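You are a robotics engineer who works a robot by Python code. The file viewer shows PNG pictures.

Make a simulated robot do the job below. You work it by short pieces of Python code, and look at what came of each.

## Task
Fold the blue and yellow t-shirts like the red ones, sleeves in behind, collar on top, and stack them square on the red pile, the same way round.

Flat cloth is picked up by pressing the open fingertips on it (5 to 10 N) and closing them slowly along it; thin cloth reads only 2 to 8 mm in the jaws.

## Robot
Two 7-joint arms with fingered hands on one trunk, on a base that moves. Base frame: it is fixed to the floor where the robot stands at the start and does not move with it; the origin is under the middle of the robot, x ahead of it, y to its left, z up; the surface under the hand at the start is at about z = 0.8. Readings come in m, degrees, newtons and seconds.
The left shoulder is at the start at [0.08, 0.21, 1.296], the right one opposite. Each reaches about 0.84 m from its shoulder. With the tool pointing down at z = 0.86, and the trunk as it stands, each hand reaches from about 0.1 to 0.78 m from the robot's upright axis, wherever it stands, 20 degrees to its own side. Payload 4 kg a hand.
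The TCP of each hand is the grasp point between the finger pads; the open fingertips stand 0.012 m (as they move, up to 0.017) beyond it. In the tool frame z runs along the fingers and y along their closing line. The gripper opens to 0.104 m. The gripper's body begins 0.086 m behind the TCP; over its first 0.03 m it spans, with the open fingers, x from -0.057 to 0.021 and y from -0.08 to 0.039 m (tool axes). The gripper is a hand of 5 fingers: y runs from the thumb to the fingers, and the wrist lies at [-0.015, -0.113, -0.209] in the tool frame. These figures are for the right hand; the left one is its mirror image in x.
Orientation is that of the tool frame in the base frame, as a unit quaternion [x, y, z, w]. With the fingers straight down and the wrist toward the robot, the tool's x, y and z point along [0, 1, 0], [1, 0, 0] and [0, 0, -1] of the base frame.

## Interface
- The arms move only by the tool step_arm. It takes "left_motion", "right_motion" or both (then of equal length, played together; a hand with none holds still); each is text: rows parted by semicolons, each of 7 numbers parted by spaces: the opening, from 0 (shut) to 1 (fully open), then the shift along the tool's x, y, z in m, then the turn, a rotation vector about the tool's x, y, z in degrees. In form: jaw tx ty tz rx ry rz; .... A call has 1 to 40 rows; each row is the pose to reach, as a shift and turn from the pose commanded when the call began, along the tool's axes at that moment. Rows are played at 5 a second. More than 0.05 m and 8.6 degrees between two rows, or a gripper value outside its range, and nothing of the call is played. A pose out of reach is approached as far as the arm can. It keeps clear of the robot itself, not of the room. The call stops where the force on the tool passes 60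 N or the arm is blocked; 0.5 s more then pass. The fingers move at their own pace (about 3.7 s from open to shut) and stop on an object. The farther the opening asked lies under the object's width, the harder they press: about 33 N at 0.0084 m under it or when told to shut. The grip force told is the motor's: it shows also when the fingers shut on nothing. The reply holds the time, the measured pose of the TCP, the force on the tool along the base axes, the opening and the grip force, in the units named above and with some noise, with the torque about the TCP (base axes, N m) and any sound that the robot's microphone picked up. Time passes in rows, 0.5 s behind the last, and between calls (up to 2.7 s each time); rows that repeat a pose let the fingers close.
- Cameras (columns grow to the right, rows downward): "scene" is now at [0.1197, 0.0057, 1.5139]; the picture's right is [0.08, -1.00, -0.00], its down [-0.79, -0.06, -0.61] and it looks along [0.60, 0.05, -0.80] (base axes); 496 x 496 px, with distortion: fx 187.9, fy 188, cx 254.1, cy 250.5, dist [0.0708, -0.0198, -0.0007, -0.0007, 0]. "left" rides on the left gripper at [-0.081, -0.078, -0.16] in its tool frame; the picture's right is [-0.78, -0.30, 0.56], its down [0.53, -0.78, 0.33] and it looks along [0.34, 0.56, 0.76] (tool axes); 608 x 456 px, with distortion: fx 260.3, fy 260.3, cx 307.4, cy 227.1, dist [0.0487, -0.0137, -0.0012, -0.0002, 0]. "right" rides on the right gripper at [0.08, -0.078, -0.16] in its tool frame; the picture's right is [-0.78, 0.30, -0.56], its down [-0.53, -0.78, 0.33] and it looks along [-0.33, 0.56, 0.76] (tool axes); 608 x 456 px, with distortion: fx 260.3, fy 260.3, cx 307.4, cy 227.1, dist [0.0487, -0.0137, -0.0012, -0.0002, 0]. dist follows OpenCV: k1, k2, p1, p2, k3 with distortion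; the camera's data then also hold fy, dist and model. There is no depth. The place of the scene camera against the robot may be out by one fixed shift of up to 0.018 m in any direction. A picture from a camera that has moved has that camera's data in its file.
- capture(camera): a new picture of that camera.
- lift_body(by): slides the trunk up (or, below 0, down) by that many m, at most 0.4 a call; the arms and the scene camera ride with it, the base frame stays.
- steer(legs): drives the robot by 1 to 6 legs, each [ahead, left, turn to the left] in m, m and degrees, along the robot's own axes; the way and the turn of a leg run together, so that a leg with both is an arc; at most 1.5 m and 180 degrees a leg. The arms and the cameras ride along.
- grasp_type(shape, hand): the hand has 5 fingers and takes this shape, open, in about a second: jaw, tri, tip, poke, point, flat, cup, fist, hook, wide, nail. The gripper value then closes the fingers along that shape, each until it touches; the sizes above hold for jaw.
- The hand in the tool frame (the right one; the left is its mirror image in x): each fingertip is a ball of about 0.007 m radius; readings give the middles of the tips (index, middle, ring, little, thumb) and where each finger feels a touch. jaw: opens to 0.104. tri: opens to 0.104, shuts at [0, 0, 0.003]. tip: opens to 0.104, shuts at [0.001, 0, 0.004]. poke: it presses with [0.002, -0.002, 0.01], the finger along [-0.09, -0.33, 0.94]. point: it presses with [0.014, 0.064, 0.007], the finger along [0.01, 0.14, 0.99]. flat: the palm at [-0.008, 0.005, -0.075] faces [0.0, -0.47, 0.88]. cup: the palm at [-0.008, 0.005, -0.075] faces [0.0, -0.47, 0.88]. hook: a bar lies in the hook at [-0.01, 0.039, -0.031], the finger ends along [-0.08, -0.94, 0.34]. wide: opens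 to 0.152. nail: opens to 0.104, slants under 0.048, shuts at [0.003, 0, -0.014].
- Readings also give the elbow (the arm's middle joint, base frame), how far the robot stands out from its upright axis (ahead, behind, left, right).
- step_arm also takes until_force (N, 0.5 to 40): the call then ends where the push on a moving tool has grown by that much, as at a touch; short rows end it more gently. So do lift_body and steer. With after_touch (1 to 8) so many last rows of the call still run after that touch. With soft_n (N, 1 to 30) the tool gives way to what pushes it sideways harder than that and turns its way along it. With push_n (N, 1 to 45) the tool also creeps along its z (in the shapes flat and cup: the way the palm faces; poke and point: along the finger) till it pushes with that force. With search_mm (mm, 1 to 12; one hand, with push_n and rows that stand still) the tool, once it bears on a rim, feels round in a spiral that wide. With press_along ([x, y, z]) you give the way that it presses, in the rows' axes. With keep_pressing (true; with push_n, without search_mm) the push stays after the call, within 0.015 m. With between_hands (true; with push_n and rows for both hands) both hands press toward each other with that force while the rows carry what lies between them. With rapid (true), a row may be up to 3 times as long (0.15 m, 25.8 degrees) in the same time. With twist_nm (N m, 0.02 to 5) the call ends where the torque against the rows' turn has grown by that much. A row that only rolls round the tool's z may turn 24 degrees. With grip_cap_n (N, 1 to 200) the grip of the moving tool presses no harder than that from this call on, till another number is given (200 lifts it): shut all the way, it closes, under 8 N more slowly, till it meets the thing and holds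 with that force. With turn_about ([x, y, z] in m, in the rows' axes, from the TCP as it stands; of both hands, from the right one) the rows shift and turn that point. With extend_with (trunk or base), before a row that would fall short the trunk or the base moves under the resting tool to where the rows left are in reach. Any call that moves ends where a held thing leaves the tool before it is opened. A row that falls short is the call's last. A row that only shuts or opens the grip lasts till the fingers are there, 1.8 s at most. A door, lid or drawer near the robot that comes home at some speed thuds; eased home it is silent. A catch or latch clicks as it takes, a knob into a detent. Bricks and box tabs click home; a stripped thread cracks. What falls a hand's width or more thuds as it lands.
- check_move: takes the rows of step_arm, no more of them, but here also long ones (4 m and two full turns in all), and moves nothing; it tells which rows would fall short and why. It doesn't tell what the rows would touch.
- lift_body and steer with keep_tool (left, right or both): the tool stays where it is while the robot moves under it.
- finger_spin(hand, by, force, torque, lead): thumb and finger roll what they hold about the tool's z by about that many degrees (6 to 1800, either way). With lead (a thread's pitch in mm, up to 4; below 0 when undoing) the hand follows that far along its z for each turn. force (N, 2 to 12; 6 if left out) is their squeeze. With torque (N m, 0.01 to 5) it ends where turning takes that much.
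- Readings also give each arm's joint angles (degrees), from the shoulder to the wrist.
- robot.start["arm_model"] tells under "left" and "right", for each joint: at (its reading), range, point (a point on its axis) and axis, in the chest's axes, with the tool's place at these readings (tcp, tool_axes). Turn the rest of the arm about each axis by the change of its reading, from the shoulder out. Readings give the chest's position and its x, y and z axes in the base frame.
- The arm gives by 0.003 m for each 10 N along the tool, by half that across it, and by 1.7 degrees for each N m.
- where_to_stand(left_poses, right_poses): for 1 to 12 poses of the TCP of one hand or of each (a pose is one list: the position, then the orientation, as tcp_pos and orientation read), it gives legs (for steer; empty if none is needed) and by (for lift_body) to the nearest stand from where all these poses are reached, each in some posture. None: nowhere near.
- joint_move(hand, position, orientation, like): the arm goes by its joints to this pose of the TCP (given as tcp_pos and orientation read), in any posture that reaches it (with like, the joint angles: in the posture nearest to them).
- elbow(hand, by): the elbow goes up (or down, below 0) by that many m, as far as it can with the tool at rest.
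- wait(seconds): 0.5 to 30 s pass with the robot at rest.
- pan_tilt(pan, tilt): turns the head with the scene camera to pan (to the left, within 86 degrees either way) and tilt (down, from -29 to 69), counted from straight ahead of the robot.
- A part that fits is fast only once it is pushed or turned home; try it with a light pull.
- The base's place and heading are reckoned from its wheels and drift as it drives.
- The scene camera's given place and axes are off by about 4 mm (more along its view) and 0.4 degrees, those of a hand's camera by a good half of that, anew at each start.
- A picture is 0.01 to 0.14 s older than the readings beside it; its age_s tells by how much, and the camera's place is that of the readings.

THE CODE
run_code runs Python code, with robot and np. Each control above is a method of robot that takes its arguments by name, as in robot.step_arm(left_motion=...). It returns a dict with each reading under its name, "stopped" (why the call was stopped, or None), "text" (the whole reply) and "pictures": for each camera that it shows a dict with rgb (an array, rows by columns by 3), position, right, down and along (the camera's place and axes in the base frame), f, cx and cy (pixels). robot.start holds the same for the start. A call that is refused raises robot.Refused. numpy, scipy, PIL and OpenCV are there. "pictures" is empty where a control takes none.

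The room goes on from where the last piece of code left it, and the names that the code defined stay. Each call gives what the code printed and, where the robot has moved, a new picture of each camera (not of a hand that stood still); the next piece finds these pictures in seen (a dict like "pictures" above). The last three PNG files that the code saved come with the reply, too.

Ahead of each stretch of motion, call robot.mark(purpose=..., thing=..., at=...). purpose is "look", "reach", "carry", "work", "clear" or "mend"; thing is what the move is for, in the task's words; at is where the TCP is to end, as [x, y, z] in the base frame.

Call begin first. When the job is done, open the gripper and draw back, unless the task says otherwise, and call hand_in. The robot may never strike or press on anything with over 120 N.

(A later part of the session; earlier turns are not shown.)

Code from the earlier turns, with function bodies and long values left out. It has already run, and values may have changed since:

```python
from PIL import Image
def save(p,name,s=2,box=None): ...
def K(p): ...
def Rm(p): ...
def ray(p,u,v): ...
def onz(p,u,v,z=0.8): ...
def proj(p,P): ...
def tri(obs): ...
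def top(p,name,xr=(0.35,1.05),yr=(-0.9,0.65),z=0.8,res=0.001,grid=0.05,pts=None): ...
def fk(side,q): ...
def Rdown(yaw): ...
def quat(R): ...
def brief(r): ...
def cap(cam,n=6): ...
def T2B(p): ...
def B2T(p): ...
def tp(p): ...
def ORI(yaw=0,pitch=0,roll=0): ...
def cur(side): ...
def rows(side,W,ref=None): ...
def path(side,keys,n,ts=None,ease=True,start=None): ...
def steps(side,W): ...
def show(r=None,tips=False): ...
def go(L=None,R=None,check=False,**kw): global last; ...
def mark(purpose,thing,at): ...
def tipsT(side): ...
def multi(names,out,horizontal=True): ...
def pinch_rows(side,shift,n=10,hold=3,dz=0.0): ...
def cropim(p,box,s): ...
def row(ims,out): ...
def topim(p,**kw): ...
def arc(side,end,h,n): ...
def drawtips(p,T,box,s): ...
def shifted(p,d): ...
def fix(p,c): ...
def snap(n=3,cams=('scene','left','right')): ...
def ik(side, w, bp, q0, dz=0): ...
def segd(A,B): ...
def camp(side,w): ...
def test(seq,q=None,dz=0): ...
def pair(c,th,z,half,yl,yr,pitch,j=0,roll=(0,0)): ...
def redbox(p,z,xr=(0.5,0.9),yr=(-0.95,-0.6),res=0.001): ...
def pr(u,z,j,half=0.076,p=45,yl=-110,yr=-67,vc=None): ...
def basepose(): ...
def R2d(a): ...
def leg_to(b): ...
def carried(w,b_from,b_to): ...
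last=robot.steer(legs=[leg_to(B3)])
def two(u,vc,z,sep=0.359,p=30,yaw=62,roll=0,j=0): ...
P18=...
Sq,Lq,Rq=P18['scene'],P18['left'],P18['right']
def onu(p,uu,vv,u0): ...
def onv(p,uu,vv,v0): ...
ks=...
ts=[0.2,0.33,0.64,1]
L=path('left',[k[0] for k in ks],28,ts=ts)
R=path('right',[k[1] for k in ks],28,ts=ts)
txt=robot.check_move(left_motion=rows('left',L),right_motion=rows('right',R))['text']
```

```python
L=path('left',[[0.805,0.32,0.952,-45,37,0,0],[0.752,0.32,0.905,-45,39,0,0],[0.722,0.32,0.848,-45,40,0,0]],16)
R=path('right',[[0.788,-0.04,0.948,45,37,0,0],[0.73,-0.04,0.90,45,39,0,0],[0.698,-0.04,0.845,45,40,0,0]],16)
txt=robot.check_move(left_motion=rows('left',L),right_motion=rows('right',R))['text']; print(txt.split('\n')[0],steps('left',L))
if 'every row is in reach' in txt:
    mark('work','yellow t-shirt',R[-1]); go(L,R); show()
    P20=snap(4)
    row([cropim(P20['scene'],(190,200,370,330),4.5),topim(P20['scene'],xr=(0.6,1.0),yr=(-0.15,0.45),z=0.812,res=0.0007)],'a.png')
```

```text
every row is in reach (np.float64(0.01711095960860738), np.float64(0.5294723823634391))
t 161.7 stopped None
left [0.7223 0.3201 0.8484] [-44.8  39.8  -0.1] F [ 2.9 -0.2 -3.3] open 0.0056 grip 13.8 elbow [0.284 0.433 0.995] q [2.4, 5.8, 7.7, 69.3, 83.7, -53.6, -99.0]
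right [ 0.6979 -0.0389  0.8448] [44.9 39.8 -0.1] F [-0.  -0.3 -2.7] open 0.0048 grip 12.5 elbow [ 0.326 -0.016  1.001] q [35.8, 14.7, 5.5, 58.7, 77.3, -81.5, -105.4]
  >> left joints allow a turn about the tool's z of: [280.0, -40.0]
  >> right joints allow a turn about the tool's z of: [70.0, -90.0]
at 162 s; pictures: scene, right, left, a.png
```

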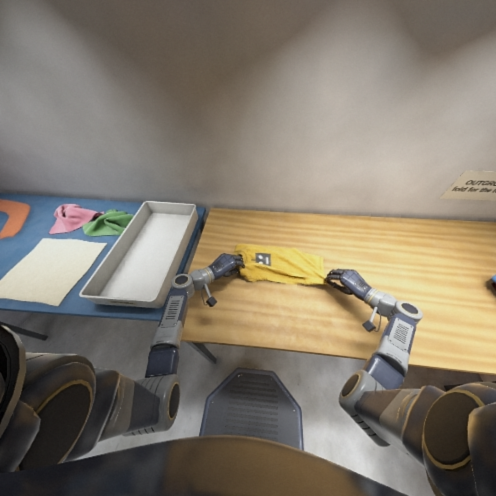

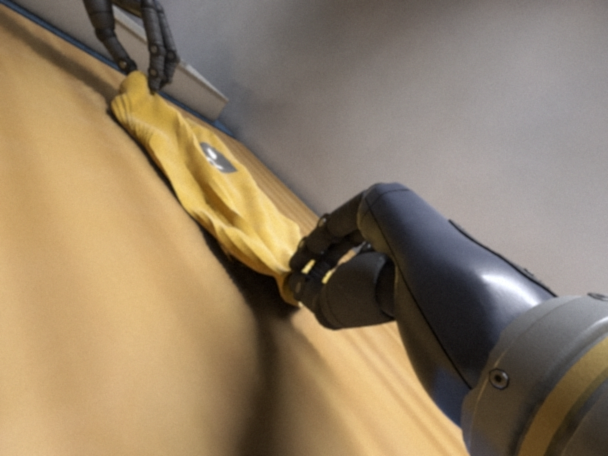

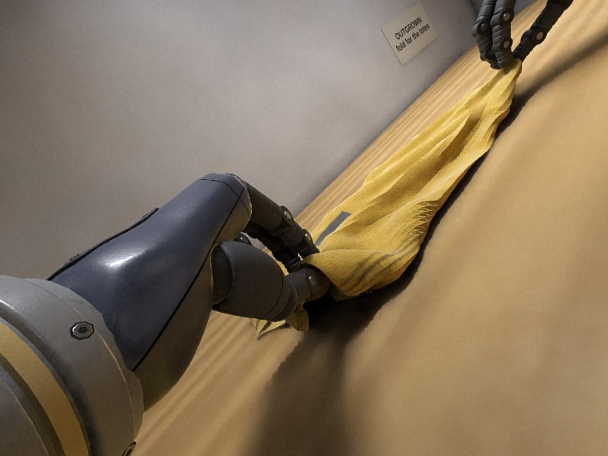

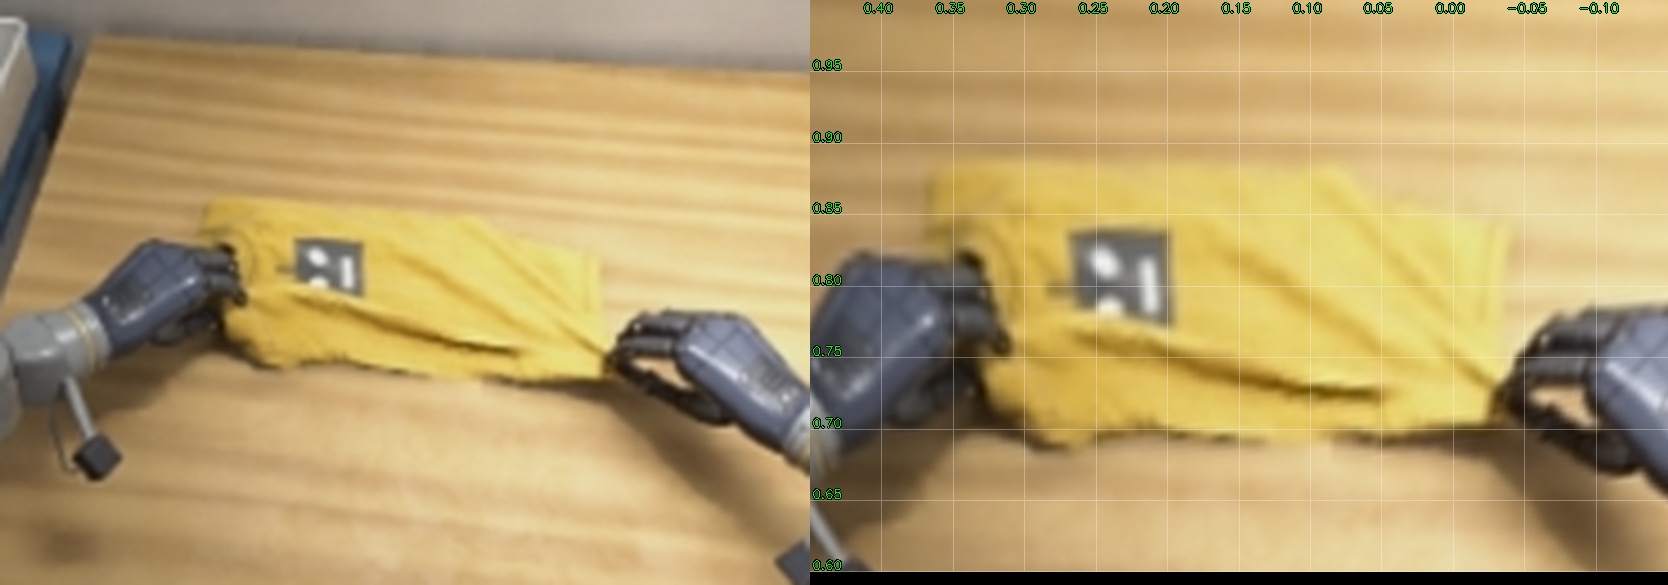

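```python
def bright(im,g=0.7): return Image.fromarray((np.clip(np.array(im)/255.,0,1)**g*255).astype(np.uint8))
Sq,Lq,Rq=P20['scene'],P20['left'],P20['right']
row([bright(cropim(Lq,(240,40,540,350),3)),bright(cropim(Rq,(90,50,330,330),3.3))],'a.png')
print('print far-left corner',tri([(Sq,190+296/4.5-.5,200+239/4.5-.5),(Rq,201,143)]))
print('print far-right corner',tri([(Sq,190+363/4.5-.5,200+243/4.5-.5),(Lq,351,213),(Rq,238,171)]))
print('bulge',tri([(Sq,190+270/4.5-.5,200+365/4.5-.5),(Rq,111,105)]))
```

```text
print far-left corner (array([0.8173205 , 0.27159803, 0.8226131 ]), [array([-1.2,  2. ]), array([7.2, 0.6])])
print far-right corner (array([0.82516977, 0.19522402, 0.82288451]), [array([0.8, 0.9]), array([-5.5, -0.1]), array([-1.1,  0.7])])
bulge (array([0.68863872, 0.28000574, 0.81018701]), [array([-0.2,  0.4]), array([1.9, 0.3])])
at 162 s; pictures: a.png
```

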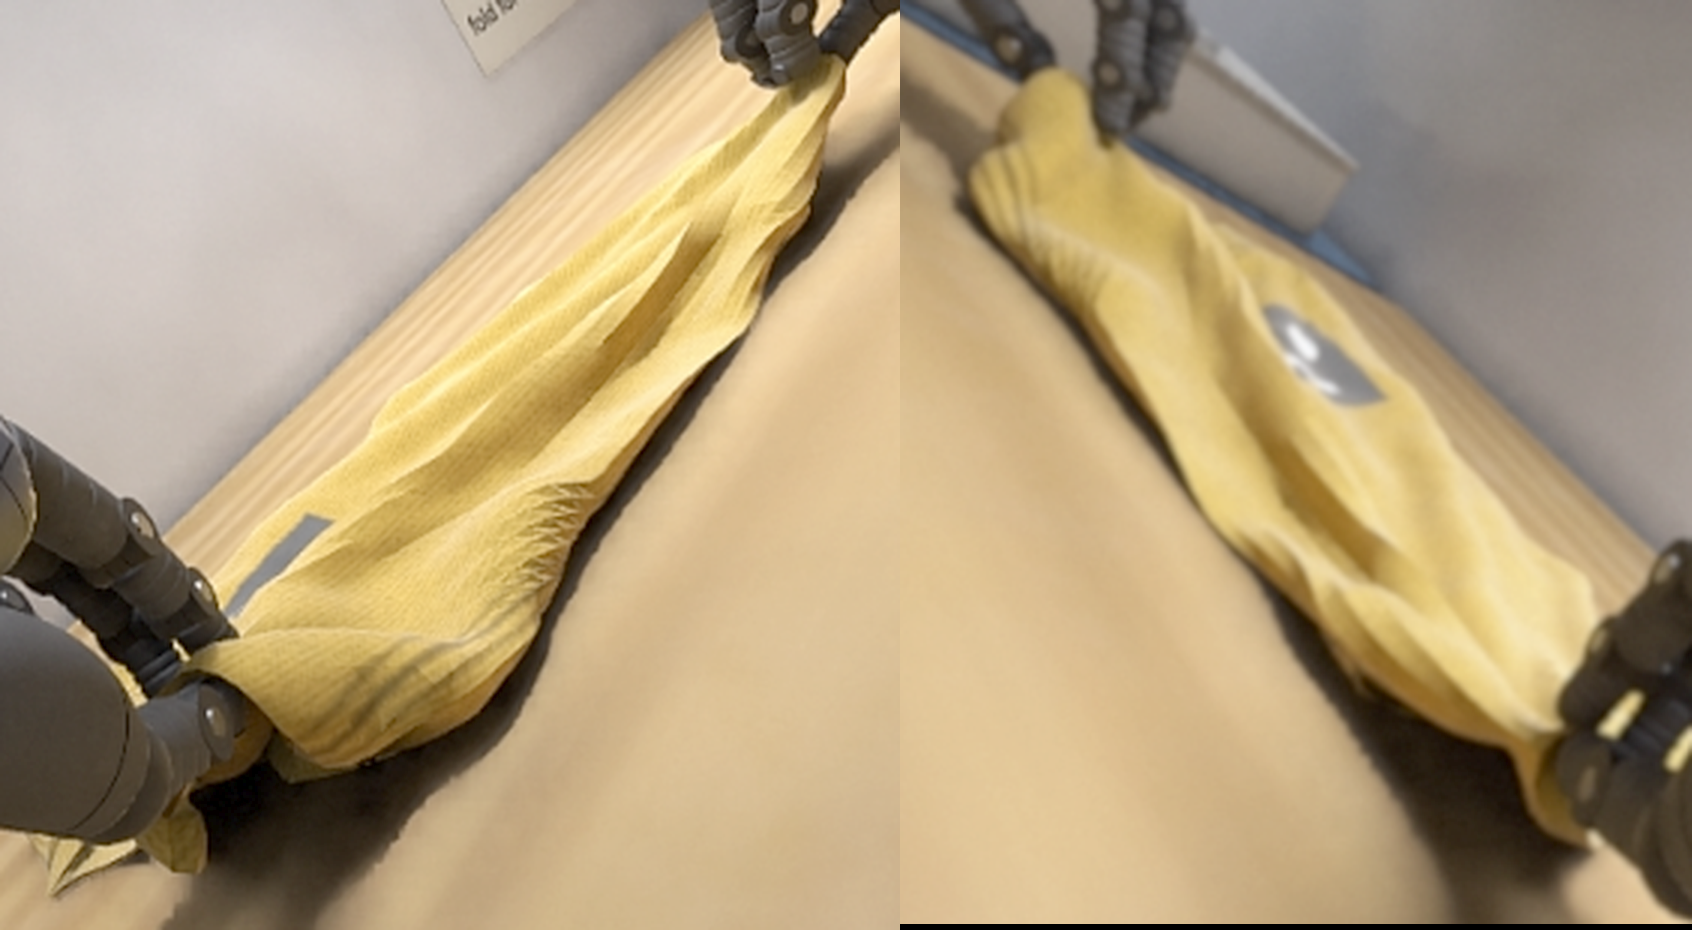

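```python
KL=[[0.775,0.32,0.925,-50,36,6,0],[0.865,0.32,0.975,-55,33,14,0],[0.925,0.32,0.962,-58,32,20,0],[0.875,0.32,0.912,-60,30,22,0],[0.81,0.32,0.873,-62,28,24,0],[0.75,0.32,0.845,-62,28,24,0],[0.70,0.32,0.832,-62,28,22,0]]
KR=[[0.76,-0.039,0.925,42,38,0,0],[0.865,-0.039,0.975,38,36,0,0],[0.925,-0.039,0.962,35,36,0,0],[0.875,-0.039,0.912,38,36,-3,0],[0.805,-0.039,0.873,42,34,-6,0],[0.745,-0.039,0.845,45,33,-9,0],[0.69,-0.039,0.832,48,32,-10,0]]
ts=[0.16,0.32,0.45,0.58,0.72,0.86,1]
L=path('left',KL,36,ts=ts); R=path('right',KR,36,ts=ts)
print('lowest camera',min(camp('left',w)[2] for w in L),min(camp('right',w)[2] for w in R),'wrist',L[-1][:3]+ORI(*L[-1][3:6])@[0.015,-0.113,-0.209],R[-1][:3]+ORI(*R[-1][3:6])@[-0.015,-0.113,-0.209])
txt=robot.check_move(left_motion=rows('left',L),right_motion=rows('right',R))['text']; print(txt.split('\n')[0],steps('left',L))
if 'every row is in reach' in txt:
    mark('mend','yellow t-shirt',R[-1]); go(L,R); show()
    P21=snap(4)
    row([cropim(P21['scene'],(190,200,370,330),4.5),topim(P21['scene'],xr=(0.6,1.0),yr=(-0.15,0.45),z=0.815,res=0.0007)],'a.png')
```

```text
lowest camera 0.8995745813231069 0.9125116312756267 wrist [0.5523622  0.46052273 0.95500993] [ 0.53597882 -0.17789618  0.9488774 ]
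every row is in reach (np.float64(0.023418712398854086), np.float64(1.5582223994835787))
t 169.3 stopped None
left [0.6994 0.32   0.8321] [-62.4  28.2  22.1] F [ 3.5 -1.2 -4.6] open 0.0056 grip 14.2 elbow [0.253 0.433 0.996] q [0.4, 0.0, 4.6, 78.4, 71.4, -47.8, -107.2]
right [ 0.6901 -0.0389  0.8325] [47.9 32.4 -9.7] F [-0.7 -0.2 -1.7] open 0.0048 grip 13.2 elbow [0.299 0.003 0.996] q [33.5, 8.5, 5.2, 68.6, 71.8, -74.1, -107.0]
  >> left joints allow a turn about the tool's z of: [260.0, -40.0]
  >> right joints allow a turn about the tool's z of: [60.0, -110.0]
at 170 s; pictures: scene, right, left, a.png
```

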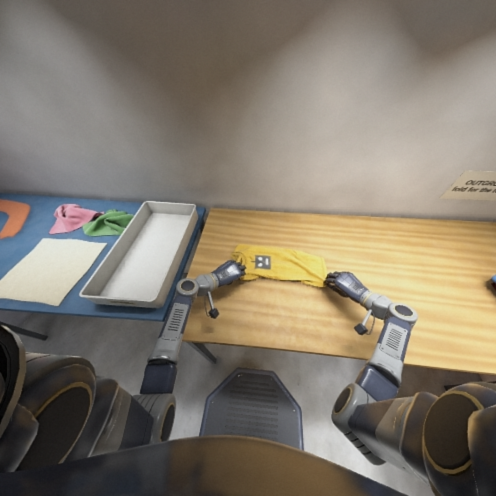

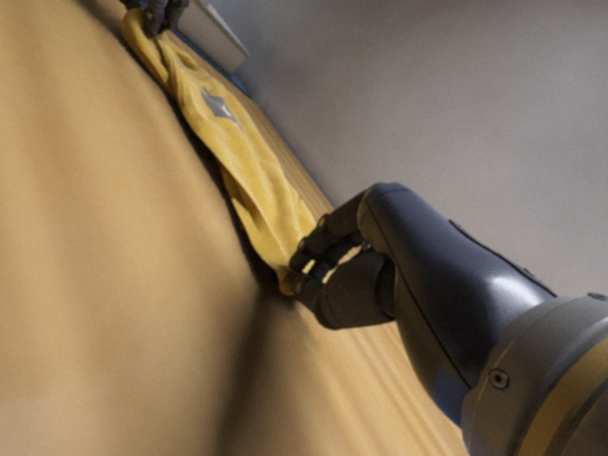

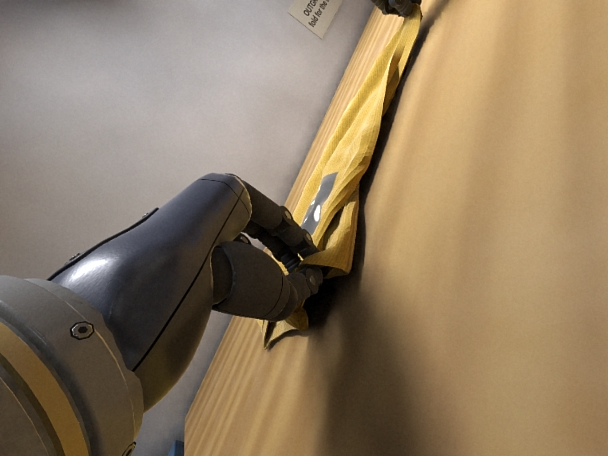

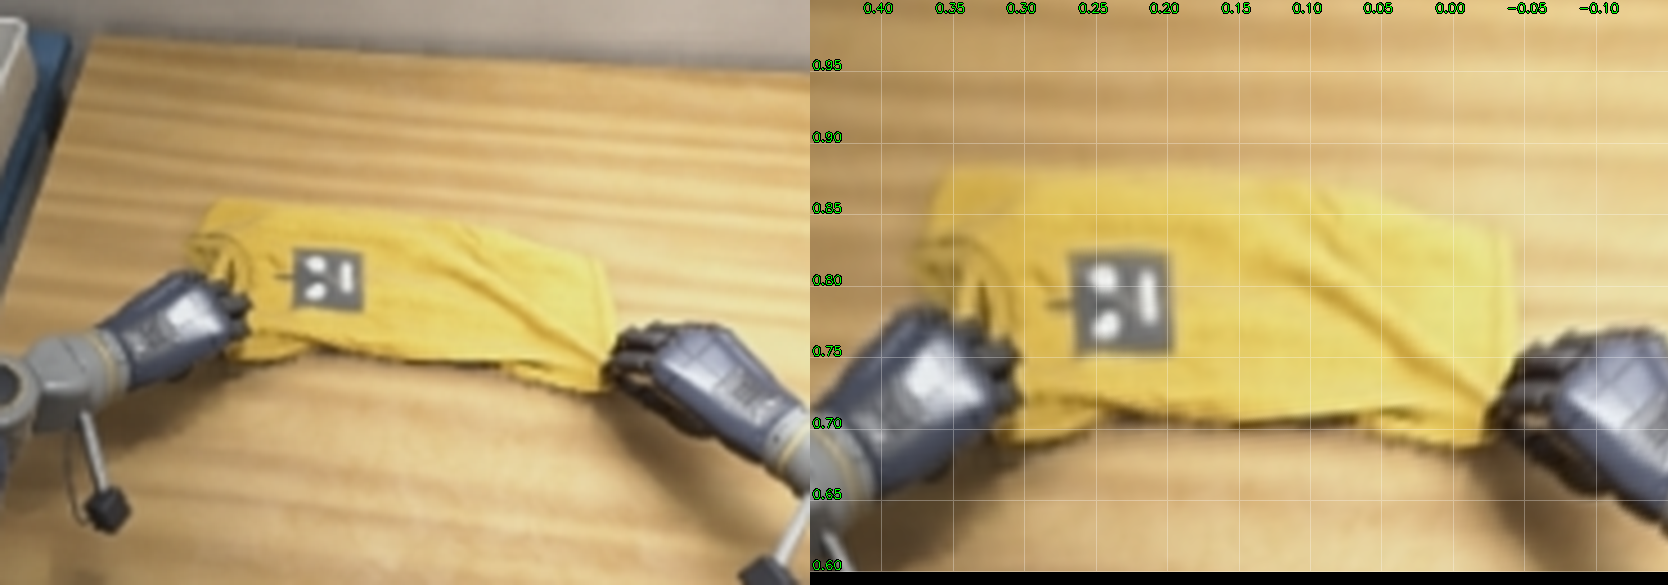

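```python
KL=[[0.696,0.321,0.827,-62,28,18,0],[0.696,0.322,0.826,-62,28,16,0.14],[0.696,0.326,0.826,-62,28,14,0.28],[0.695,0.36,0.827,-62,24,8,0.34],[0.692,0.385,0.845,-58,18,4,0.36],[0.685,0.385,0.90,-50,10,0,0.4]]
KR=[[0.683,-0.04,0.826,50,30,-8,0],[0.683,-0.041,0.825,50,30,-7,0.14],[0.683,-0.045,0.825,52,28,-6,0.28],[0.682,-0.08,0.826,54,24,-3,0.34],[0.68,-0.10,0.845,56,18,0,0.36],[0.69,-0.10,0.90,60,10,0,0.4]]
ts=np.array([2,4,6,10,13,17])/17
L=path('left',KL,17,ts=ts,ease=False); R=path('right',KR,17,ts=ts,ease=False)
txt=robot.check_move(left_motion=rows('left',L),right_motion=rows('right',R))['text']; print(txt.split('\n')[0],steps('left',L))
if 'every row is in reach' in txt:
    mark('clear','yellow t-shirt',R[-1]); go(L,R); show()
    P22=snap(4)
    row([cropim(P22['scene'],(190,200,370,330),4.5),topim(P22['scene'],xr=(0.6,1.0),yr=(-0.15,0.45),z=0.818,res=0.0007)],'a.png')
    kw=dict(xr=(0.62,0.95),yr=(-0.12,0.42),z=0.815,res=0.00065)
    row([topim(P22['left'],**kw),topim(P22['right'],**kw)],'b.png')
```

```text
every row is in reach (np.float64(0.01740663184968035), np.float64(3.0404458927355473))
t 173.5 stopped None
left [0.6855 0.3845 0.8999] [-49.7  10.   -0.5] F [ 2.   1.2 -1.8] open 0.0403 grip 0.1 elbow [0.321 0.439 0.999] q [6.6, 12.9, 6.5, 90.5, 40.3, -81.0, -61.9]
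right [ 0.6906 -0.1002  0.9006] [59.8 10.  -0.4] F [-1.8  0.2 -2.3] open 0.0411 grip 0.0 elbow [ 0.382 -0.069  1.026] q [38.8, 30.2, -4.0, 68.0, 49.5, -98.2, -87.3]
  >> left joints allow a turn about the tool's z of: [150.0, -250.0]
  >> right joints allow a turn about the tool's z of: [270.0, -110.0]
at 173 s; pictures: scene, right, left, a.png, b.png
```

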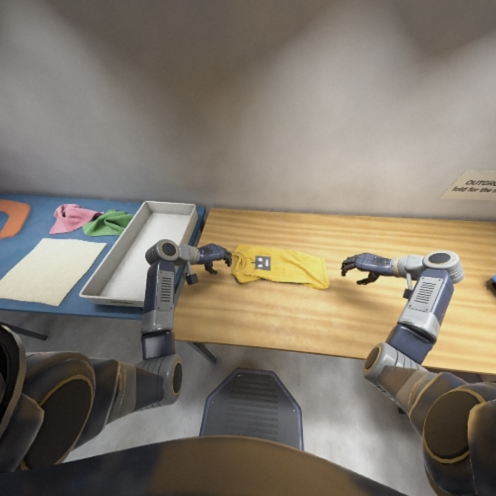

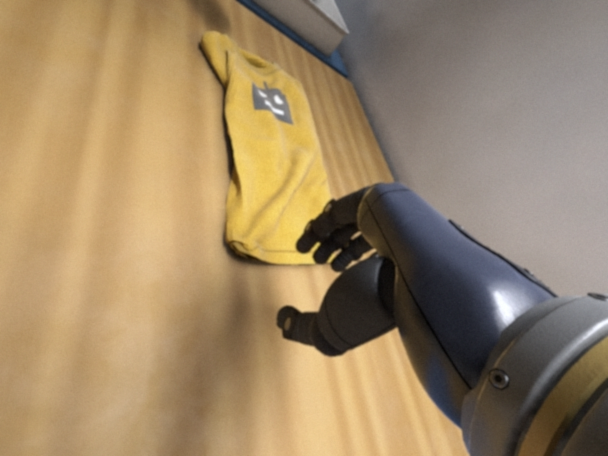

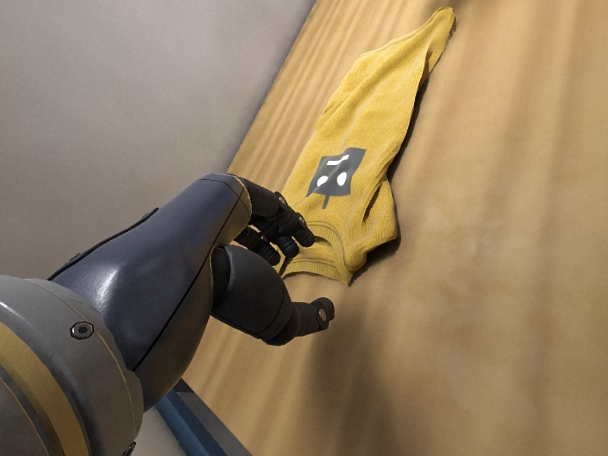

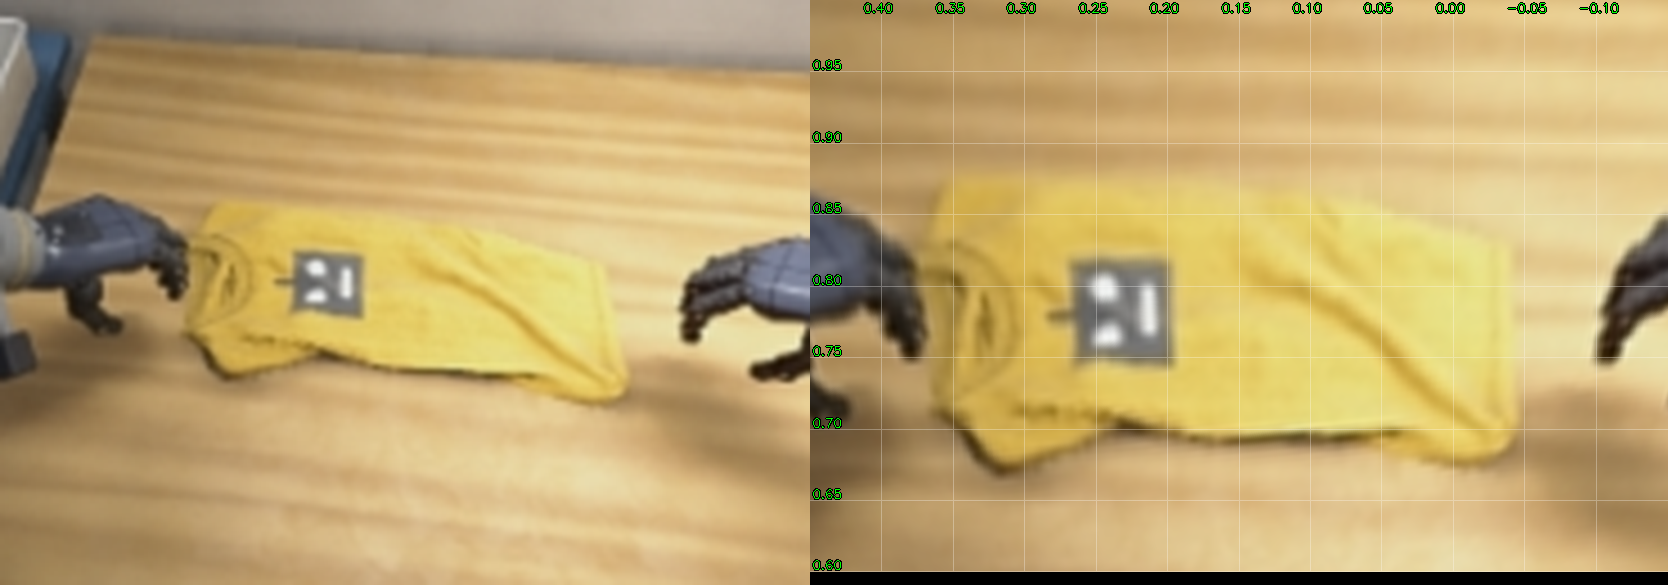

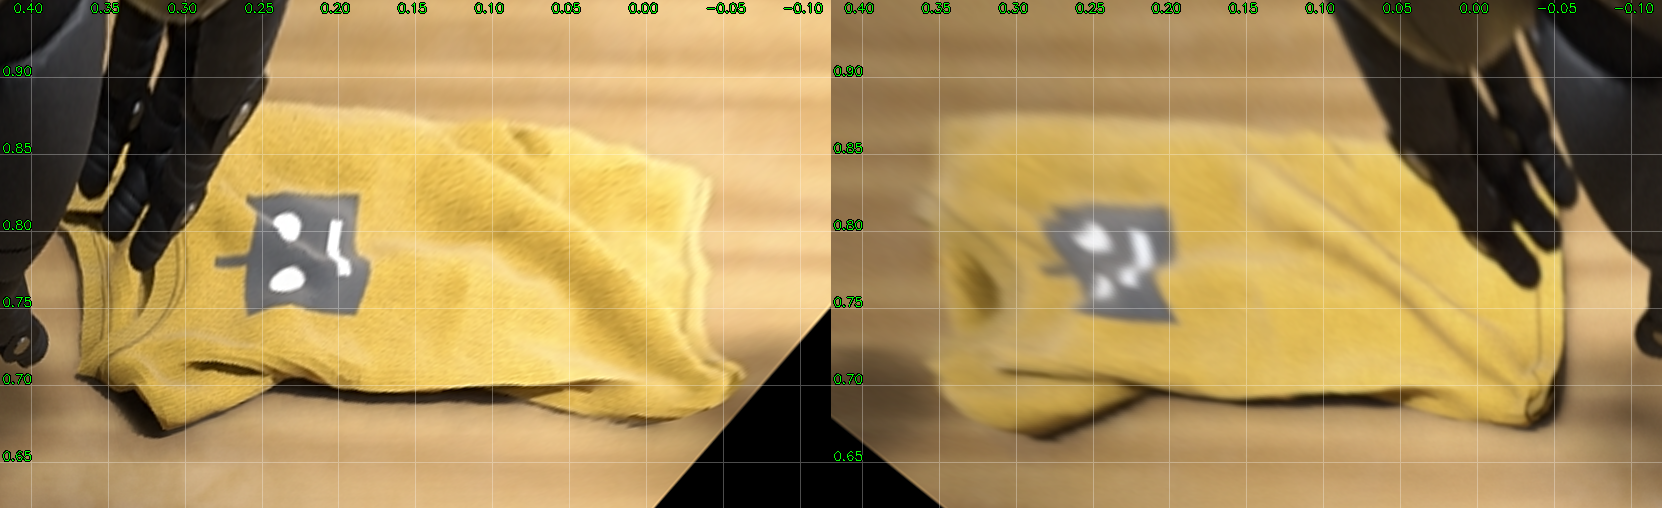

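```python
B4=(0.325,0.07,38); B2=(0.325,-0.30,-38)
q={s:np.array(last[s+'_joint angles']) for s in ('left','right')}
test([('keep',B4,[0.685,0.385,0.90,-50,10,0],[0.915,0.122,0.90,98,10,0]),
('pinch',B4,[0.71,0.145,0.812,43,3,0],[0.855,0.145,0.812,137,3,0]),
('mid',B4,[0.72,0.16,0.95,43,15,0],[0.845,0.16,0.95,137,15,0]),
('up',B4,[0.72,0.17,1.09,35,25,0],[0.84,0.14,1.09,120,25,0]),
('over',B2,[0.80,-0.705,1.10,-42,30,0],[0.80,-0.83,1.10,25,30,0]),
('touch',B2,[0.79,-0.705,1.04,-42,32,0],[0.79,-0.83,1.04,25,32,0]),
('down',B2,[0.59,-0.705,0.89,-42,40,0],[0.59,-0.83,0.89,35,40,0])],q=q)
print(leg_to(B4))
```

```text
keep       left  err 0.000 reach 0.458 [ 19.  30. -38.  73.  62. -81. -71.] elbow [0.32 0.41 1.03]
keep       right err 0.000 reach 0.481 [ 63.  39. -51.  66.  75. -83. -80.] elbow [ 0.67 -0.13  1.05]
           arms 0.420 cams 0.501
pinch      left  err 0.000 reach 0.497 [-47.  29. -40.  61. -22. -83.  90.] elbow [0.39 0.28 1.03]
pinch      right err 0.000 reach 0.533 [  51.   51.  -81.   47.   94.  -81. -110.] elbow [ 0.74 -0.12  1.1 ]
           arms 0.230 cams 0.161
mid        left  err 0.000 reach 0.437 [-68.  27.  -6.  79. -48. -92.  71.] elbow [0.36 0.23 1.02]
mid        right err 0.000 reach 0.499 [  57.   64.  -86.   60.  117.  -88. -101.] elbow [ 0.77 -0.15  1.16]
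           arms 0.191 cams 0.186
up         left  err 0.000 reach 0.370 [-77.  32.   4.  96. -58. -92.  47.] elbow [0.37 0.2  1.03]
up         right err 0.000 reach 0.436 [ 73.  65. -73.  79. 123. -88. -76.] elbow [ 0.73 -0.21  1.17]
           arms 0.138 cams 0.192
over       left  err 0.000 reach 0.406 [-43.  37.  16.  88. -32. -59.  19.] elbow [ 0.54 -0.35  1.04]
over       right err 0.000 reach 0.555 [ 24.  69. -46.  38. 104. -67. -71.] elbow [ 0.38 -0.77  1.18]
           arms 0.331 cams 0.153
touch      left  err 0.000 reach 0.416 [-44.  29.  15.  85. -37. -49.  29.] elbow [ 0.53 -0.31  1.02]
touch      right err 0.000 reach 0.560 [ 23.  61. -35.  35.  97. -68. -80.] elbow [ 0.38 -0.74  1.14]
           arms 0.316 cams 0.157
down       left  err 0.000 reach 0.489 [-57.  18. -11.  64. -76. -62.  93.] elbow [ 0.52 -0.26  1.  ]
down       right err 0.000 reach 0.577 [  44.   47.  -47.   25.  111.  -91. -114.] elbow [ 0.28 -0.73  1.08]
           arms 0.259 cams 0.201
[0.0750059456556723, -0.19097834165474833, 37.2]
at 173 s; pictures: none, as the robot has not moved
```

```python
mark('reach','yellow t-shirt',[0.91,0.12,0.90])
last=robot.steer(legs=[leg_to(B4)],keep_tool='left'); show(); print(basepose())
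P23=snap(4)
kw=dict(xr=(0.62,0.95),yr=(-0.1,0.42),z=0.818,res=0.00085)
row([topim(P23['scene'],**kw),topim(P23['left'],**kw),topim(P23['right'],**kw)],'a.png')
```

```text
t 179.1 stopped None
left [0.6919 0.3806 0.8995] [-49.8   9.9  -0.2] F [ 0.8  1.5 -0.9] open 0.0403 grip 0.2 elbow [0.358 0.348 1.016] q [-2.5, 25.5, -3.1, 74.3, 47.8, -90.9, -77.3]
right [0.9232 0.1062 0.8999] [96.8 10.  -0.2] F [-2.1 -1.4 -1. ] open 0.0411 grip 0.0 elbow [ 0.658 -0.054  1.026] q [38.8, 30.1, -4.0, 68.0, 49.5, -98.2, -87.3]
[ 0.33527852  0.06728978 37.7       ]
at 179 s; pictures: scene, right, left, a.png
```

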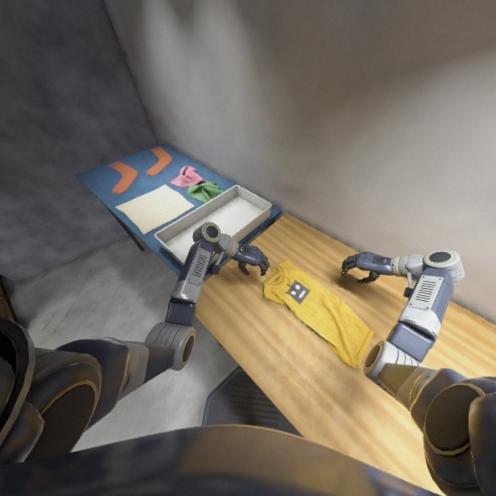

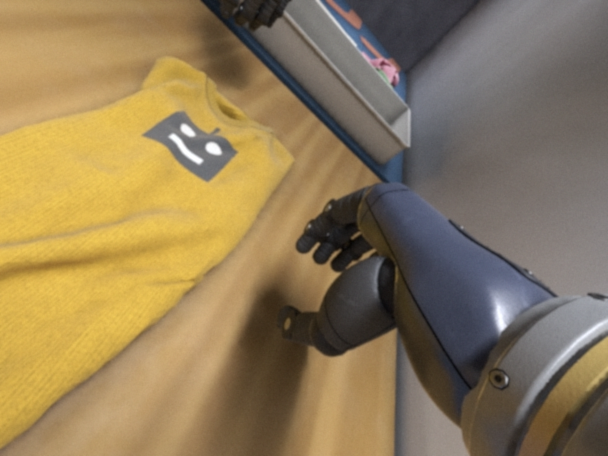

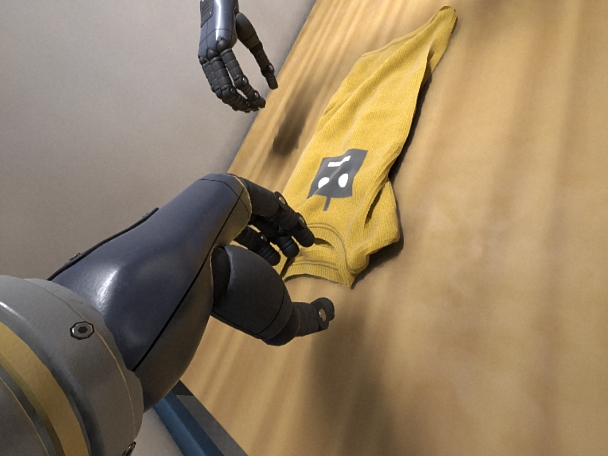

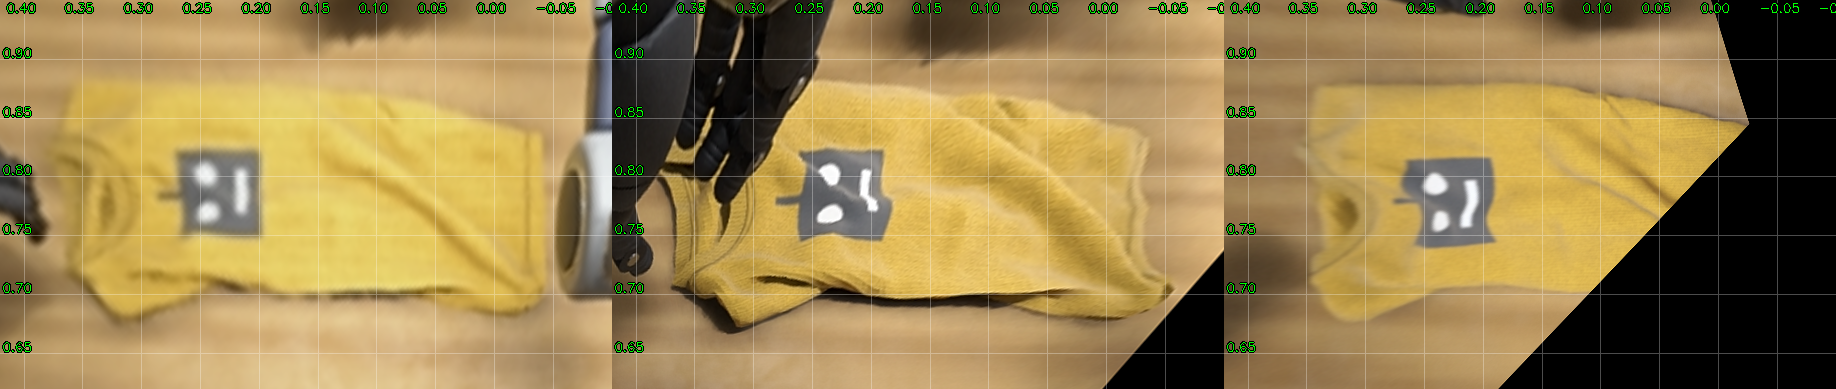

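```python
L=path('left',[[0.675,0.27,0.915,-8,6,0,0.41],[0.705,0.145,0.865,40,4,0,0.41],[0.711,0.139,0.838,43,4,0,0.41]],20,ts=[0.42,0.85,1])
R=path('right',[[0.895,0.12,0.895,117,7,0,0.41],[0.868,0.137,0.862,135,4,0,0.41],[0.864,0.139,0.838,137,4,0,0.41]],20,ts=[0.42,0.85,1])
txt=robot.check_move(left_motion=rows('left',L),right_motion=rows('right',R))['text']; print(txt.split('\n')[0],steps('left',L))
if 'every row is in reach' in txt and steps('left',L)[1]<8.5:
    mark('reach','yellow t-shirt',[0.864,0.139,0.815]); go(L,R); show()
    P=snap(3,('left','right'))
    kw=dict(xr=(0.65,0.93),yr=(0.03,0.28),z=0.812,res=0.0004)
    row([topim(P['left'],pts=tipsT('left'),**kw),topim(P['right'],pts=tipsT('right'),**kw)],'a.png')
```

```text
every row is in reach (np.float64(0.024796948060603115), np.float64(8.719661980261609))
at 179 s; pictures: scene
```

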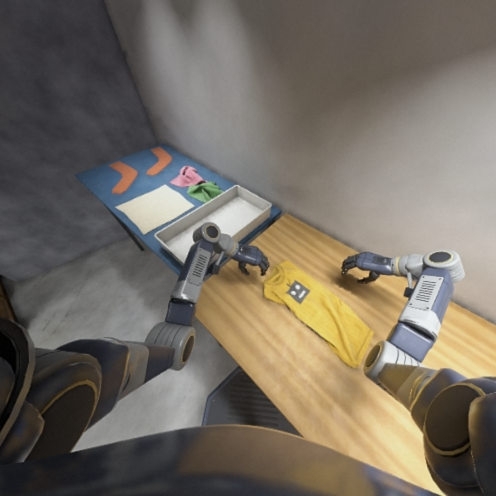

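```python
L=path('left',[[0.675,0.27,0.915,-8,6,0,0.41],[0.705,0.145,0.865,40,4,0,0.41],[0.711,0.139,0.838,43,4,0,0.41]],22,ts=[0.42,0.85,1])
R=path('right',[[0.895,0.12,0.895,117,7,0,0.41],[0.868,0.137,0.862,135,4,0,0.41],[0.864,0.139,0.838,137,4,0,0.41]],22,ts=[0.42,0.85,1])
print(steps('left',L))
mark('reach','yellow t-shirt',[0.864,0.139,0.815]); go(L,R); show()
P=snap(3,('left','right'))
kw=dict(xr=(0.65,0.93),yr=(0.03,0.28),z=0.812,res=0.0004)
row([topim(P['left'],pts=tipsT('left'),**kw),topim(P['right'],pts=tipsT('right'),**kw)],'a.png')
```

```text
(np.float64(0.022601120603430978), np.float64(7.964094371357746))
t 184.6 stopped None
left [0.7109 0.1388 0.8389] [43.   3.8  0.1] F [ 0.2  1.2 -1.1] open 0.0411 grip 0.1 elbow [0.379 0.259 1.018] q [-54.1, 25.7, -25.9, 67.3, -29.8, -86.1, 84.4]
right [0.8629 0.1395 0.8381] [ 1.369e+02  4.200e+00 -1.000e-01] F [-0.1 -1.2  0.7] open 0.0422 grip 0.0 elbow [ 0.681 -0.039  1.04 ] q [31.6, 35.2, -16.5, 52.3, 46.5, -104.9, -114.1]
  >> left joints allow a turn about the tool's z of: [190.0, -20.0]
  >> right joints allow a turn about the tool's z of: [100.0, -80.0]
at 185 s; pictures: scene, right, left, a.png
```

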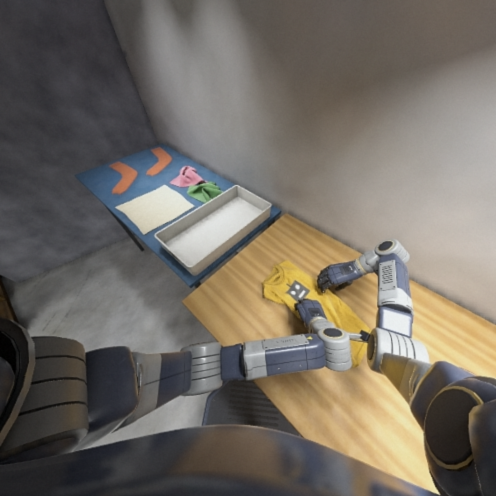

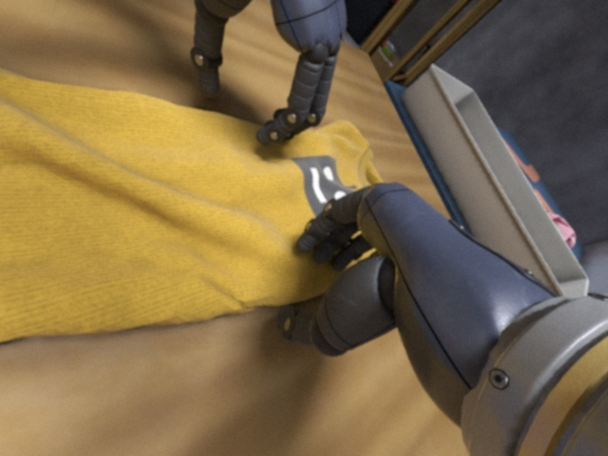

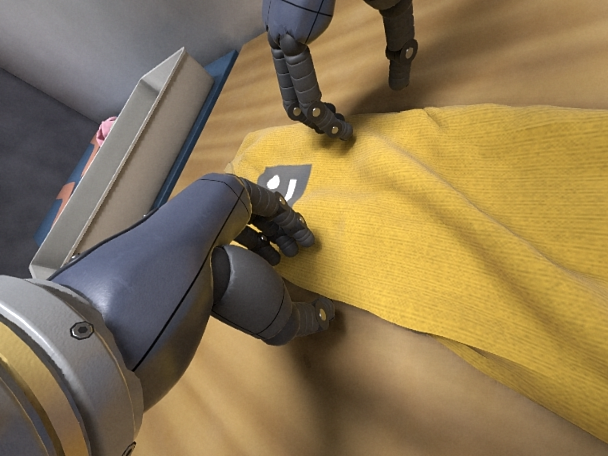

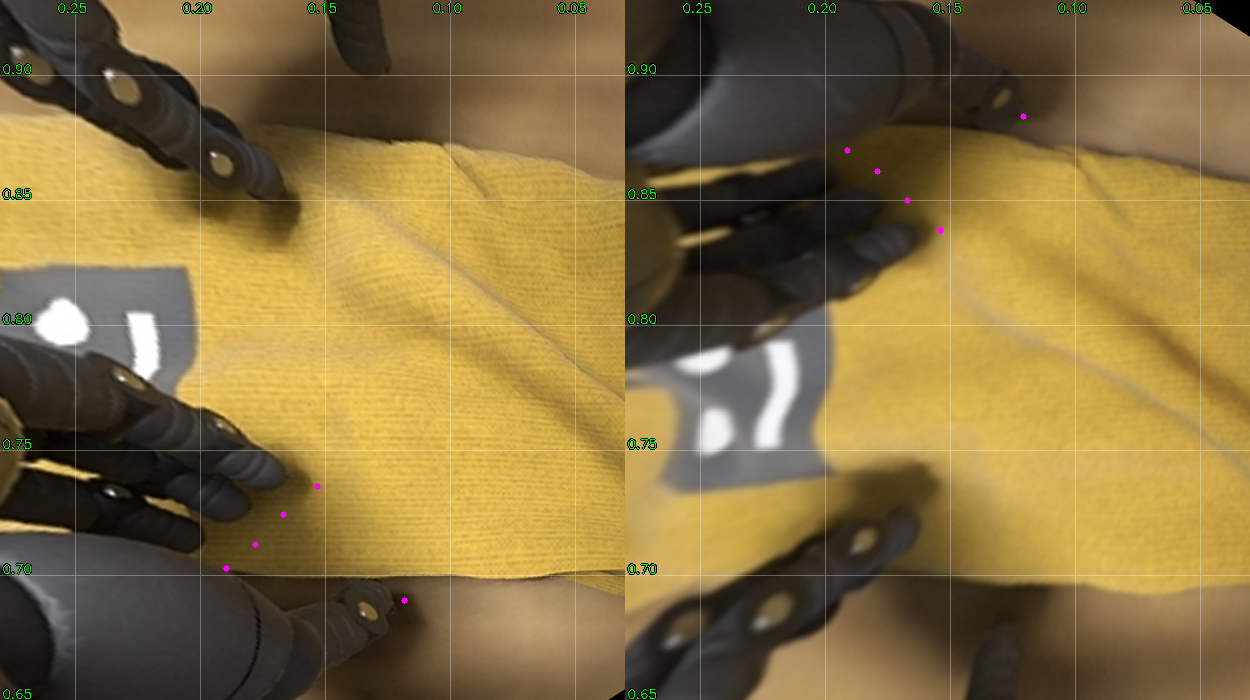

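```python
L=path('left',[[0.709,0.139,0.8165,43,4,0,0.41]],4); R=path('right',[[0.866,0.139,0.8165,137,4,0,0.41]],4)
mark('reach','yellow t-shirt',R[-1]); go(L,R)
L=[cur('left')]*4+pinch_rows('left',(0.011,0.010),n=10,hold=2); R=[cur('right')]*4+pinch_rows('right',(-0.011,0.010),n=10,hold=2)
go(L,R,push_n=6,grip_cap_n=15); show(tips=True)
P=snap(3,('left','right'))
row([cropim(P['left'],(220,60,500,380),2.7),cropim(P['right'],(110,60,390,380),2.7)],'a.png')
```

```text
t 189.5 stopped None
left [0.7216 0.1477 0.8117] [43.   4.6 -0.7] F [-0.4 -0.4  6. ] open 0.0096 grip 14.6 elbow [0.379 0.261 1.018] q [-53.2, 25.7, -25.8, 61.6, -30.8, -79.8, 87.1]
   tips [[-0.0067, 0.0096, 0.0033], [0.0112, 0.009, 0.0016], [0.0288, 0.0074, 0.0012], [0.0436, 0.0092, -0.0128], [-0.0016, -0.0042, 0.0001]]
right [0.8557 0.1494 0.8134] [ 1.369e+02  3.800e+00 -1.000e-01] F [ 0.7 -3.5  5.9] open 0.0089 grip 14.9 elbow [ 0.678 -0.035  1.038] q [29.8, 34.5, -16.8, 48.6, 46.0, -100.4, -115.7]
   tips [[0.0061, 0.0105, 0.004], [-0.0111, 0.01, 0.0035], [-0.0284, 0.0064, 0.0006], [-0.043, 0.0091, -0.012], [0.0021, -0.0038, 0.0005]]
  >> left_mean force: [-0.95, -0.6, 5.97]
  >> right_mean force: [1.91, -2.82, 6.28]
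  >> left joints allow a turn about the tool's z of: [170.0, -20.0]
  >> right joints allow a turn about the tool's z of: [100.0, -70.0]
at 190 s; pictures: scene, right, left, a.png
```

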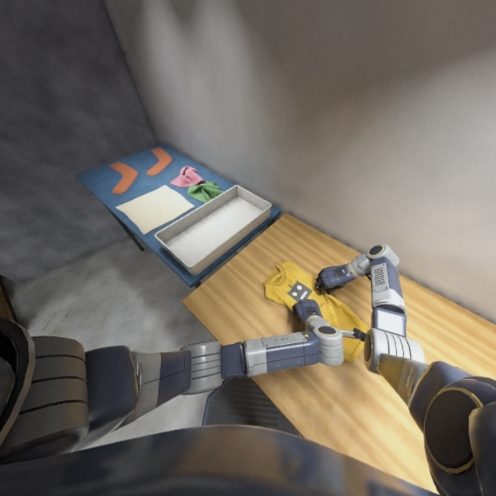

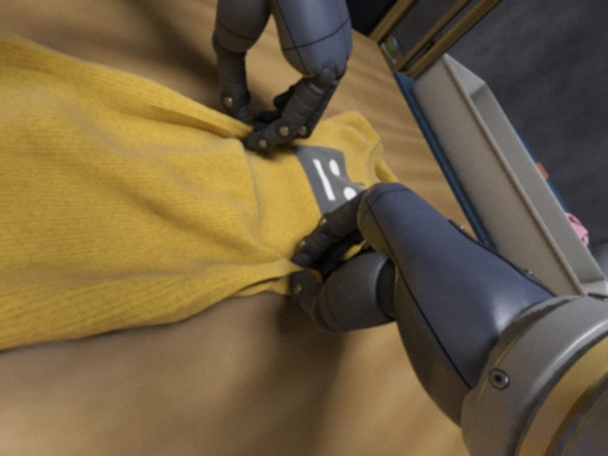

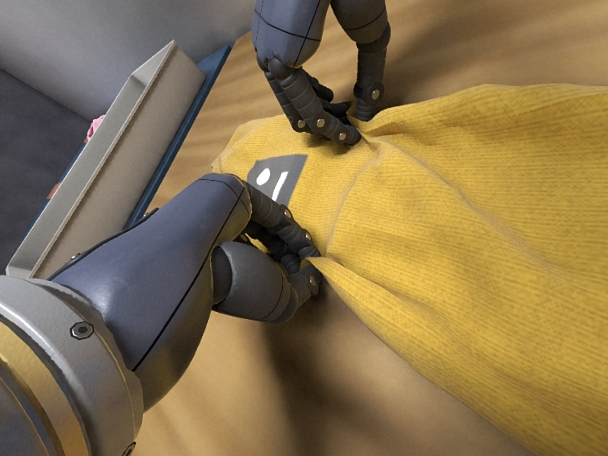

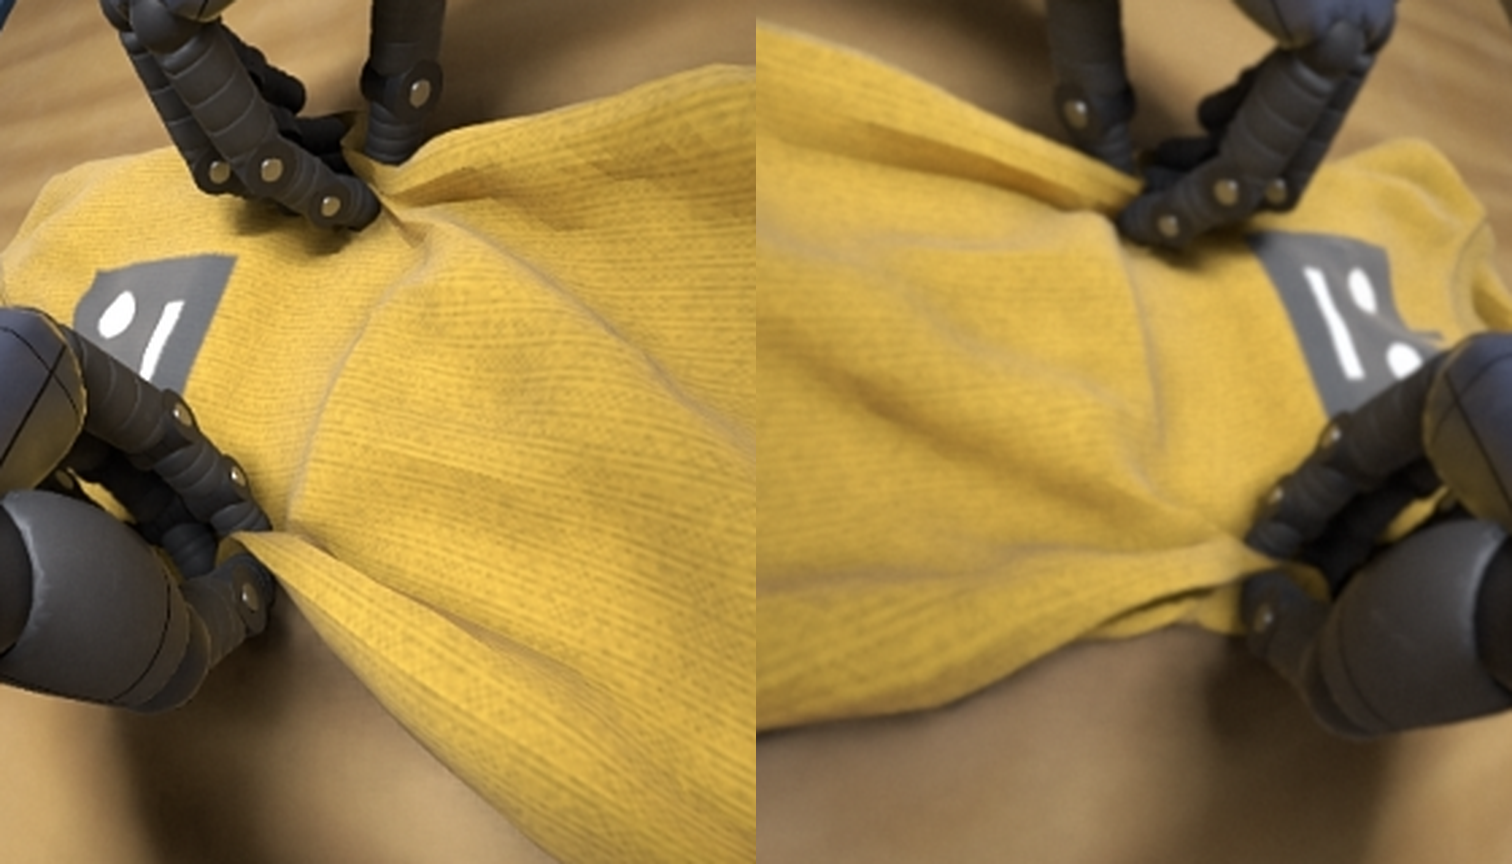

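```python
L=path('left',[[0.722,0.15,0.90,43,14,0,0]],8); R=path('right',[[0.855,0.15,0.90,137,14,0,0]],8)
txt=robot.check_move(left_motion=rows('left',L),right_motion=rows('right',R))['text']; print(txt.split('\n')[0])
if 'every row is in reach' in txt:
    mark('carry','yellow t-shirt',[0.85,0.15,1.09]); go(L,R); show()
    P=snap(3)
    row([bright(cropim(P['left'],(220,60,608,456),2.1)),bright(cropim(P['right'],(0,60,390,456),2.1))],'a.png')
```

```text
every row is in reach
t 191.9 stopped None
left [0.7221 0.1514 0.8967] [43.  13.5  0.6] F [ 0.6  1.1 -2.8] open 0.0033 grip 15.0 elbow [0.383 0.259 1.019] q [-54.0, 26.4, -28.4, 73.4, -38.3, -92.2, 82.3]
right [0.8545 0.15   0.8969] [137.1  14.2  -0. ] F [-1.8  0.6 -2.5] open 0.0081 grip 15.1 elbow [ 0.693 -0.034  1.047] q [31.1, 38.1, -11.7, 53.8, 54.3, -114.4, -109.8]
  >> left joints allow a turn about the tool's z of: [240.0, -10.0]
  >> right joints allow a turn about the tool's z of: [110.0, -80.0]
at 192 s; pictures: scene, right, left, a.png
```

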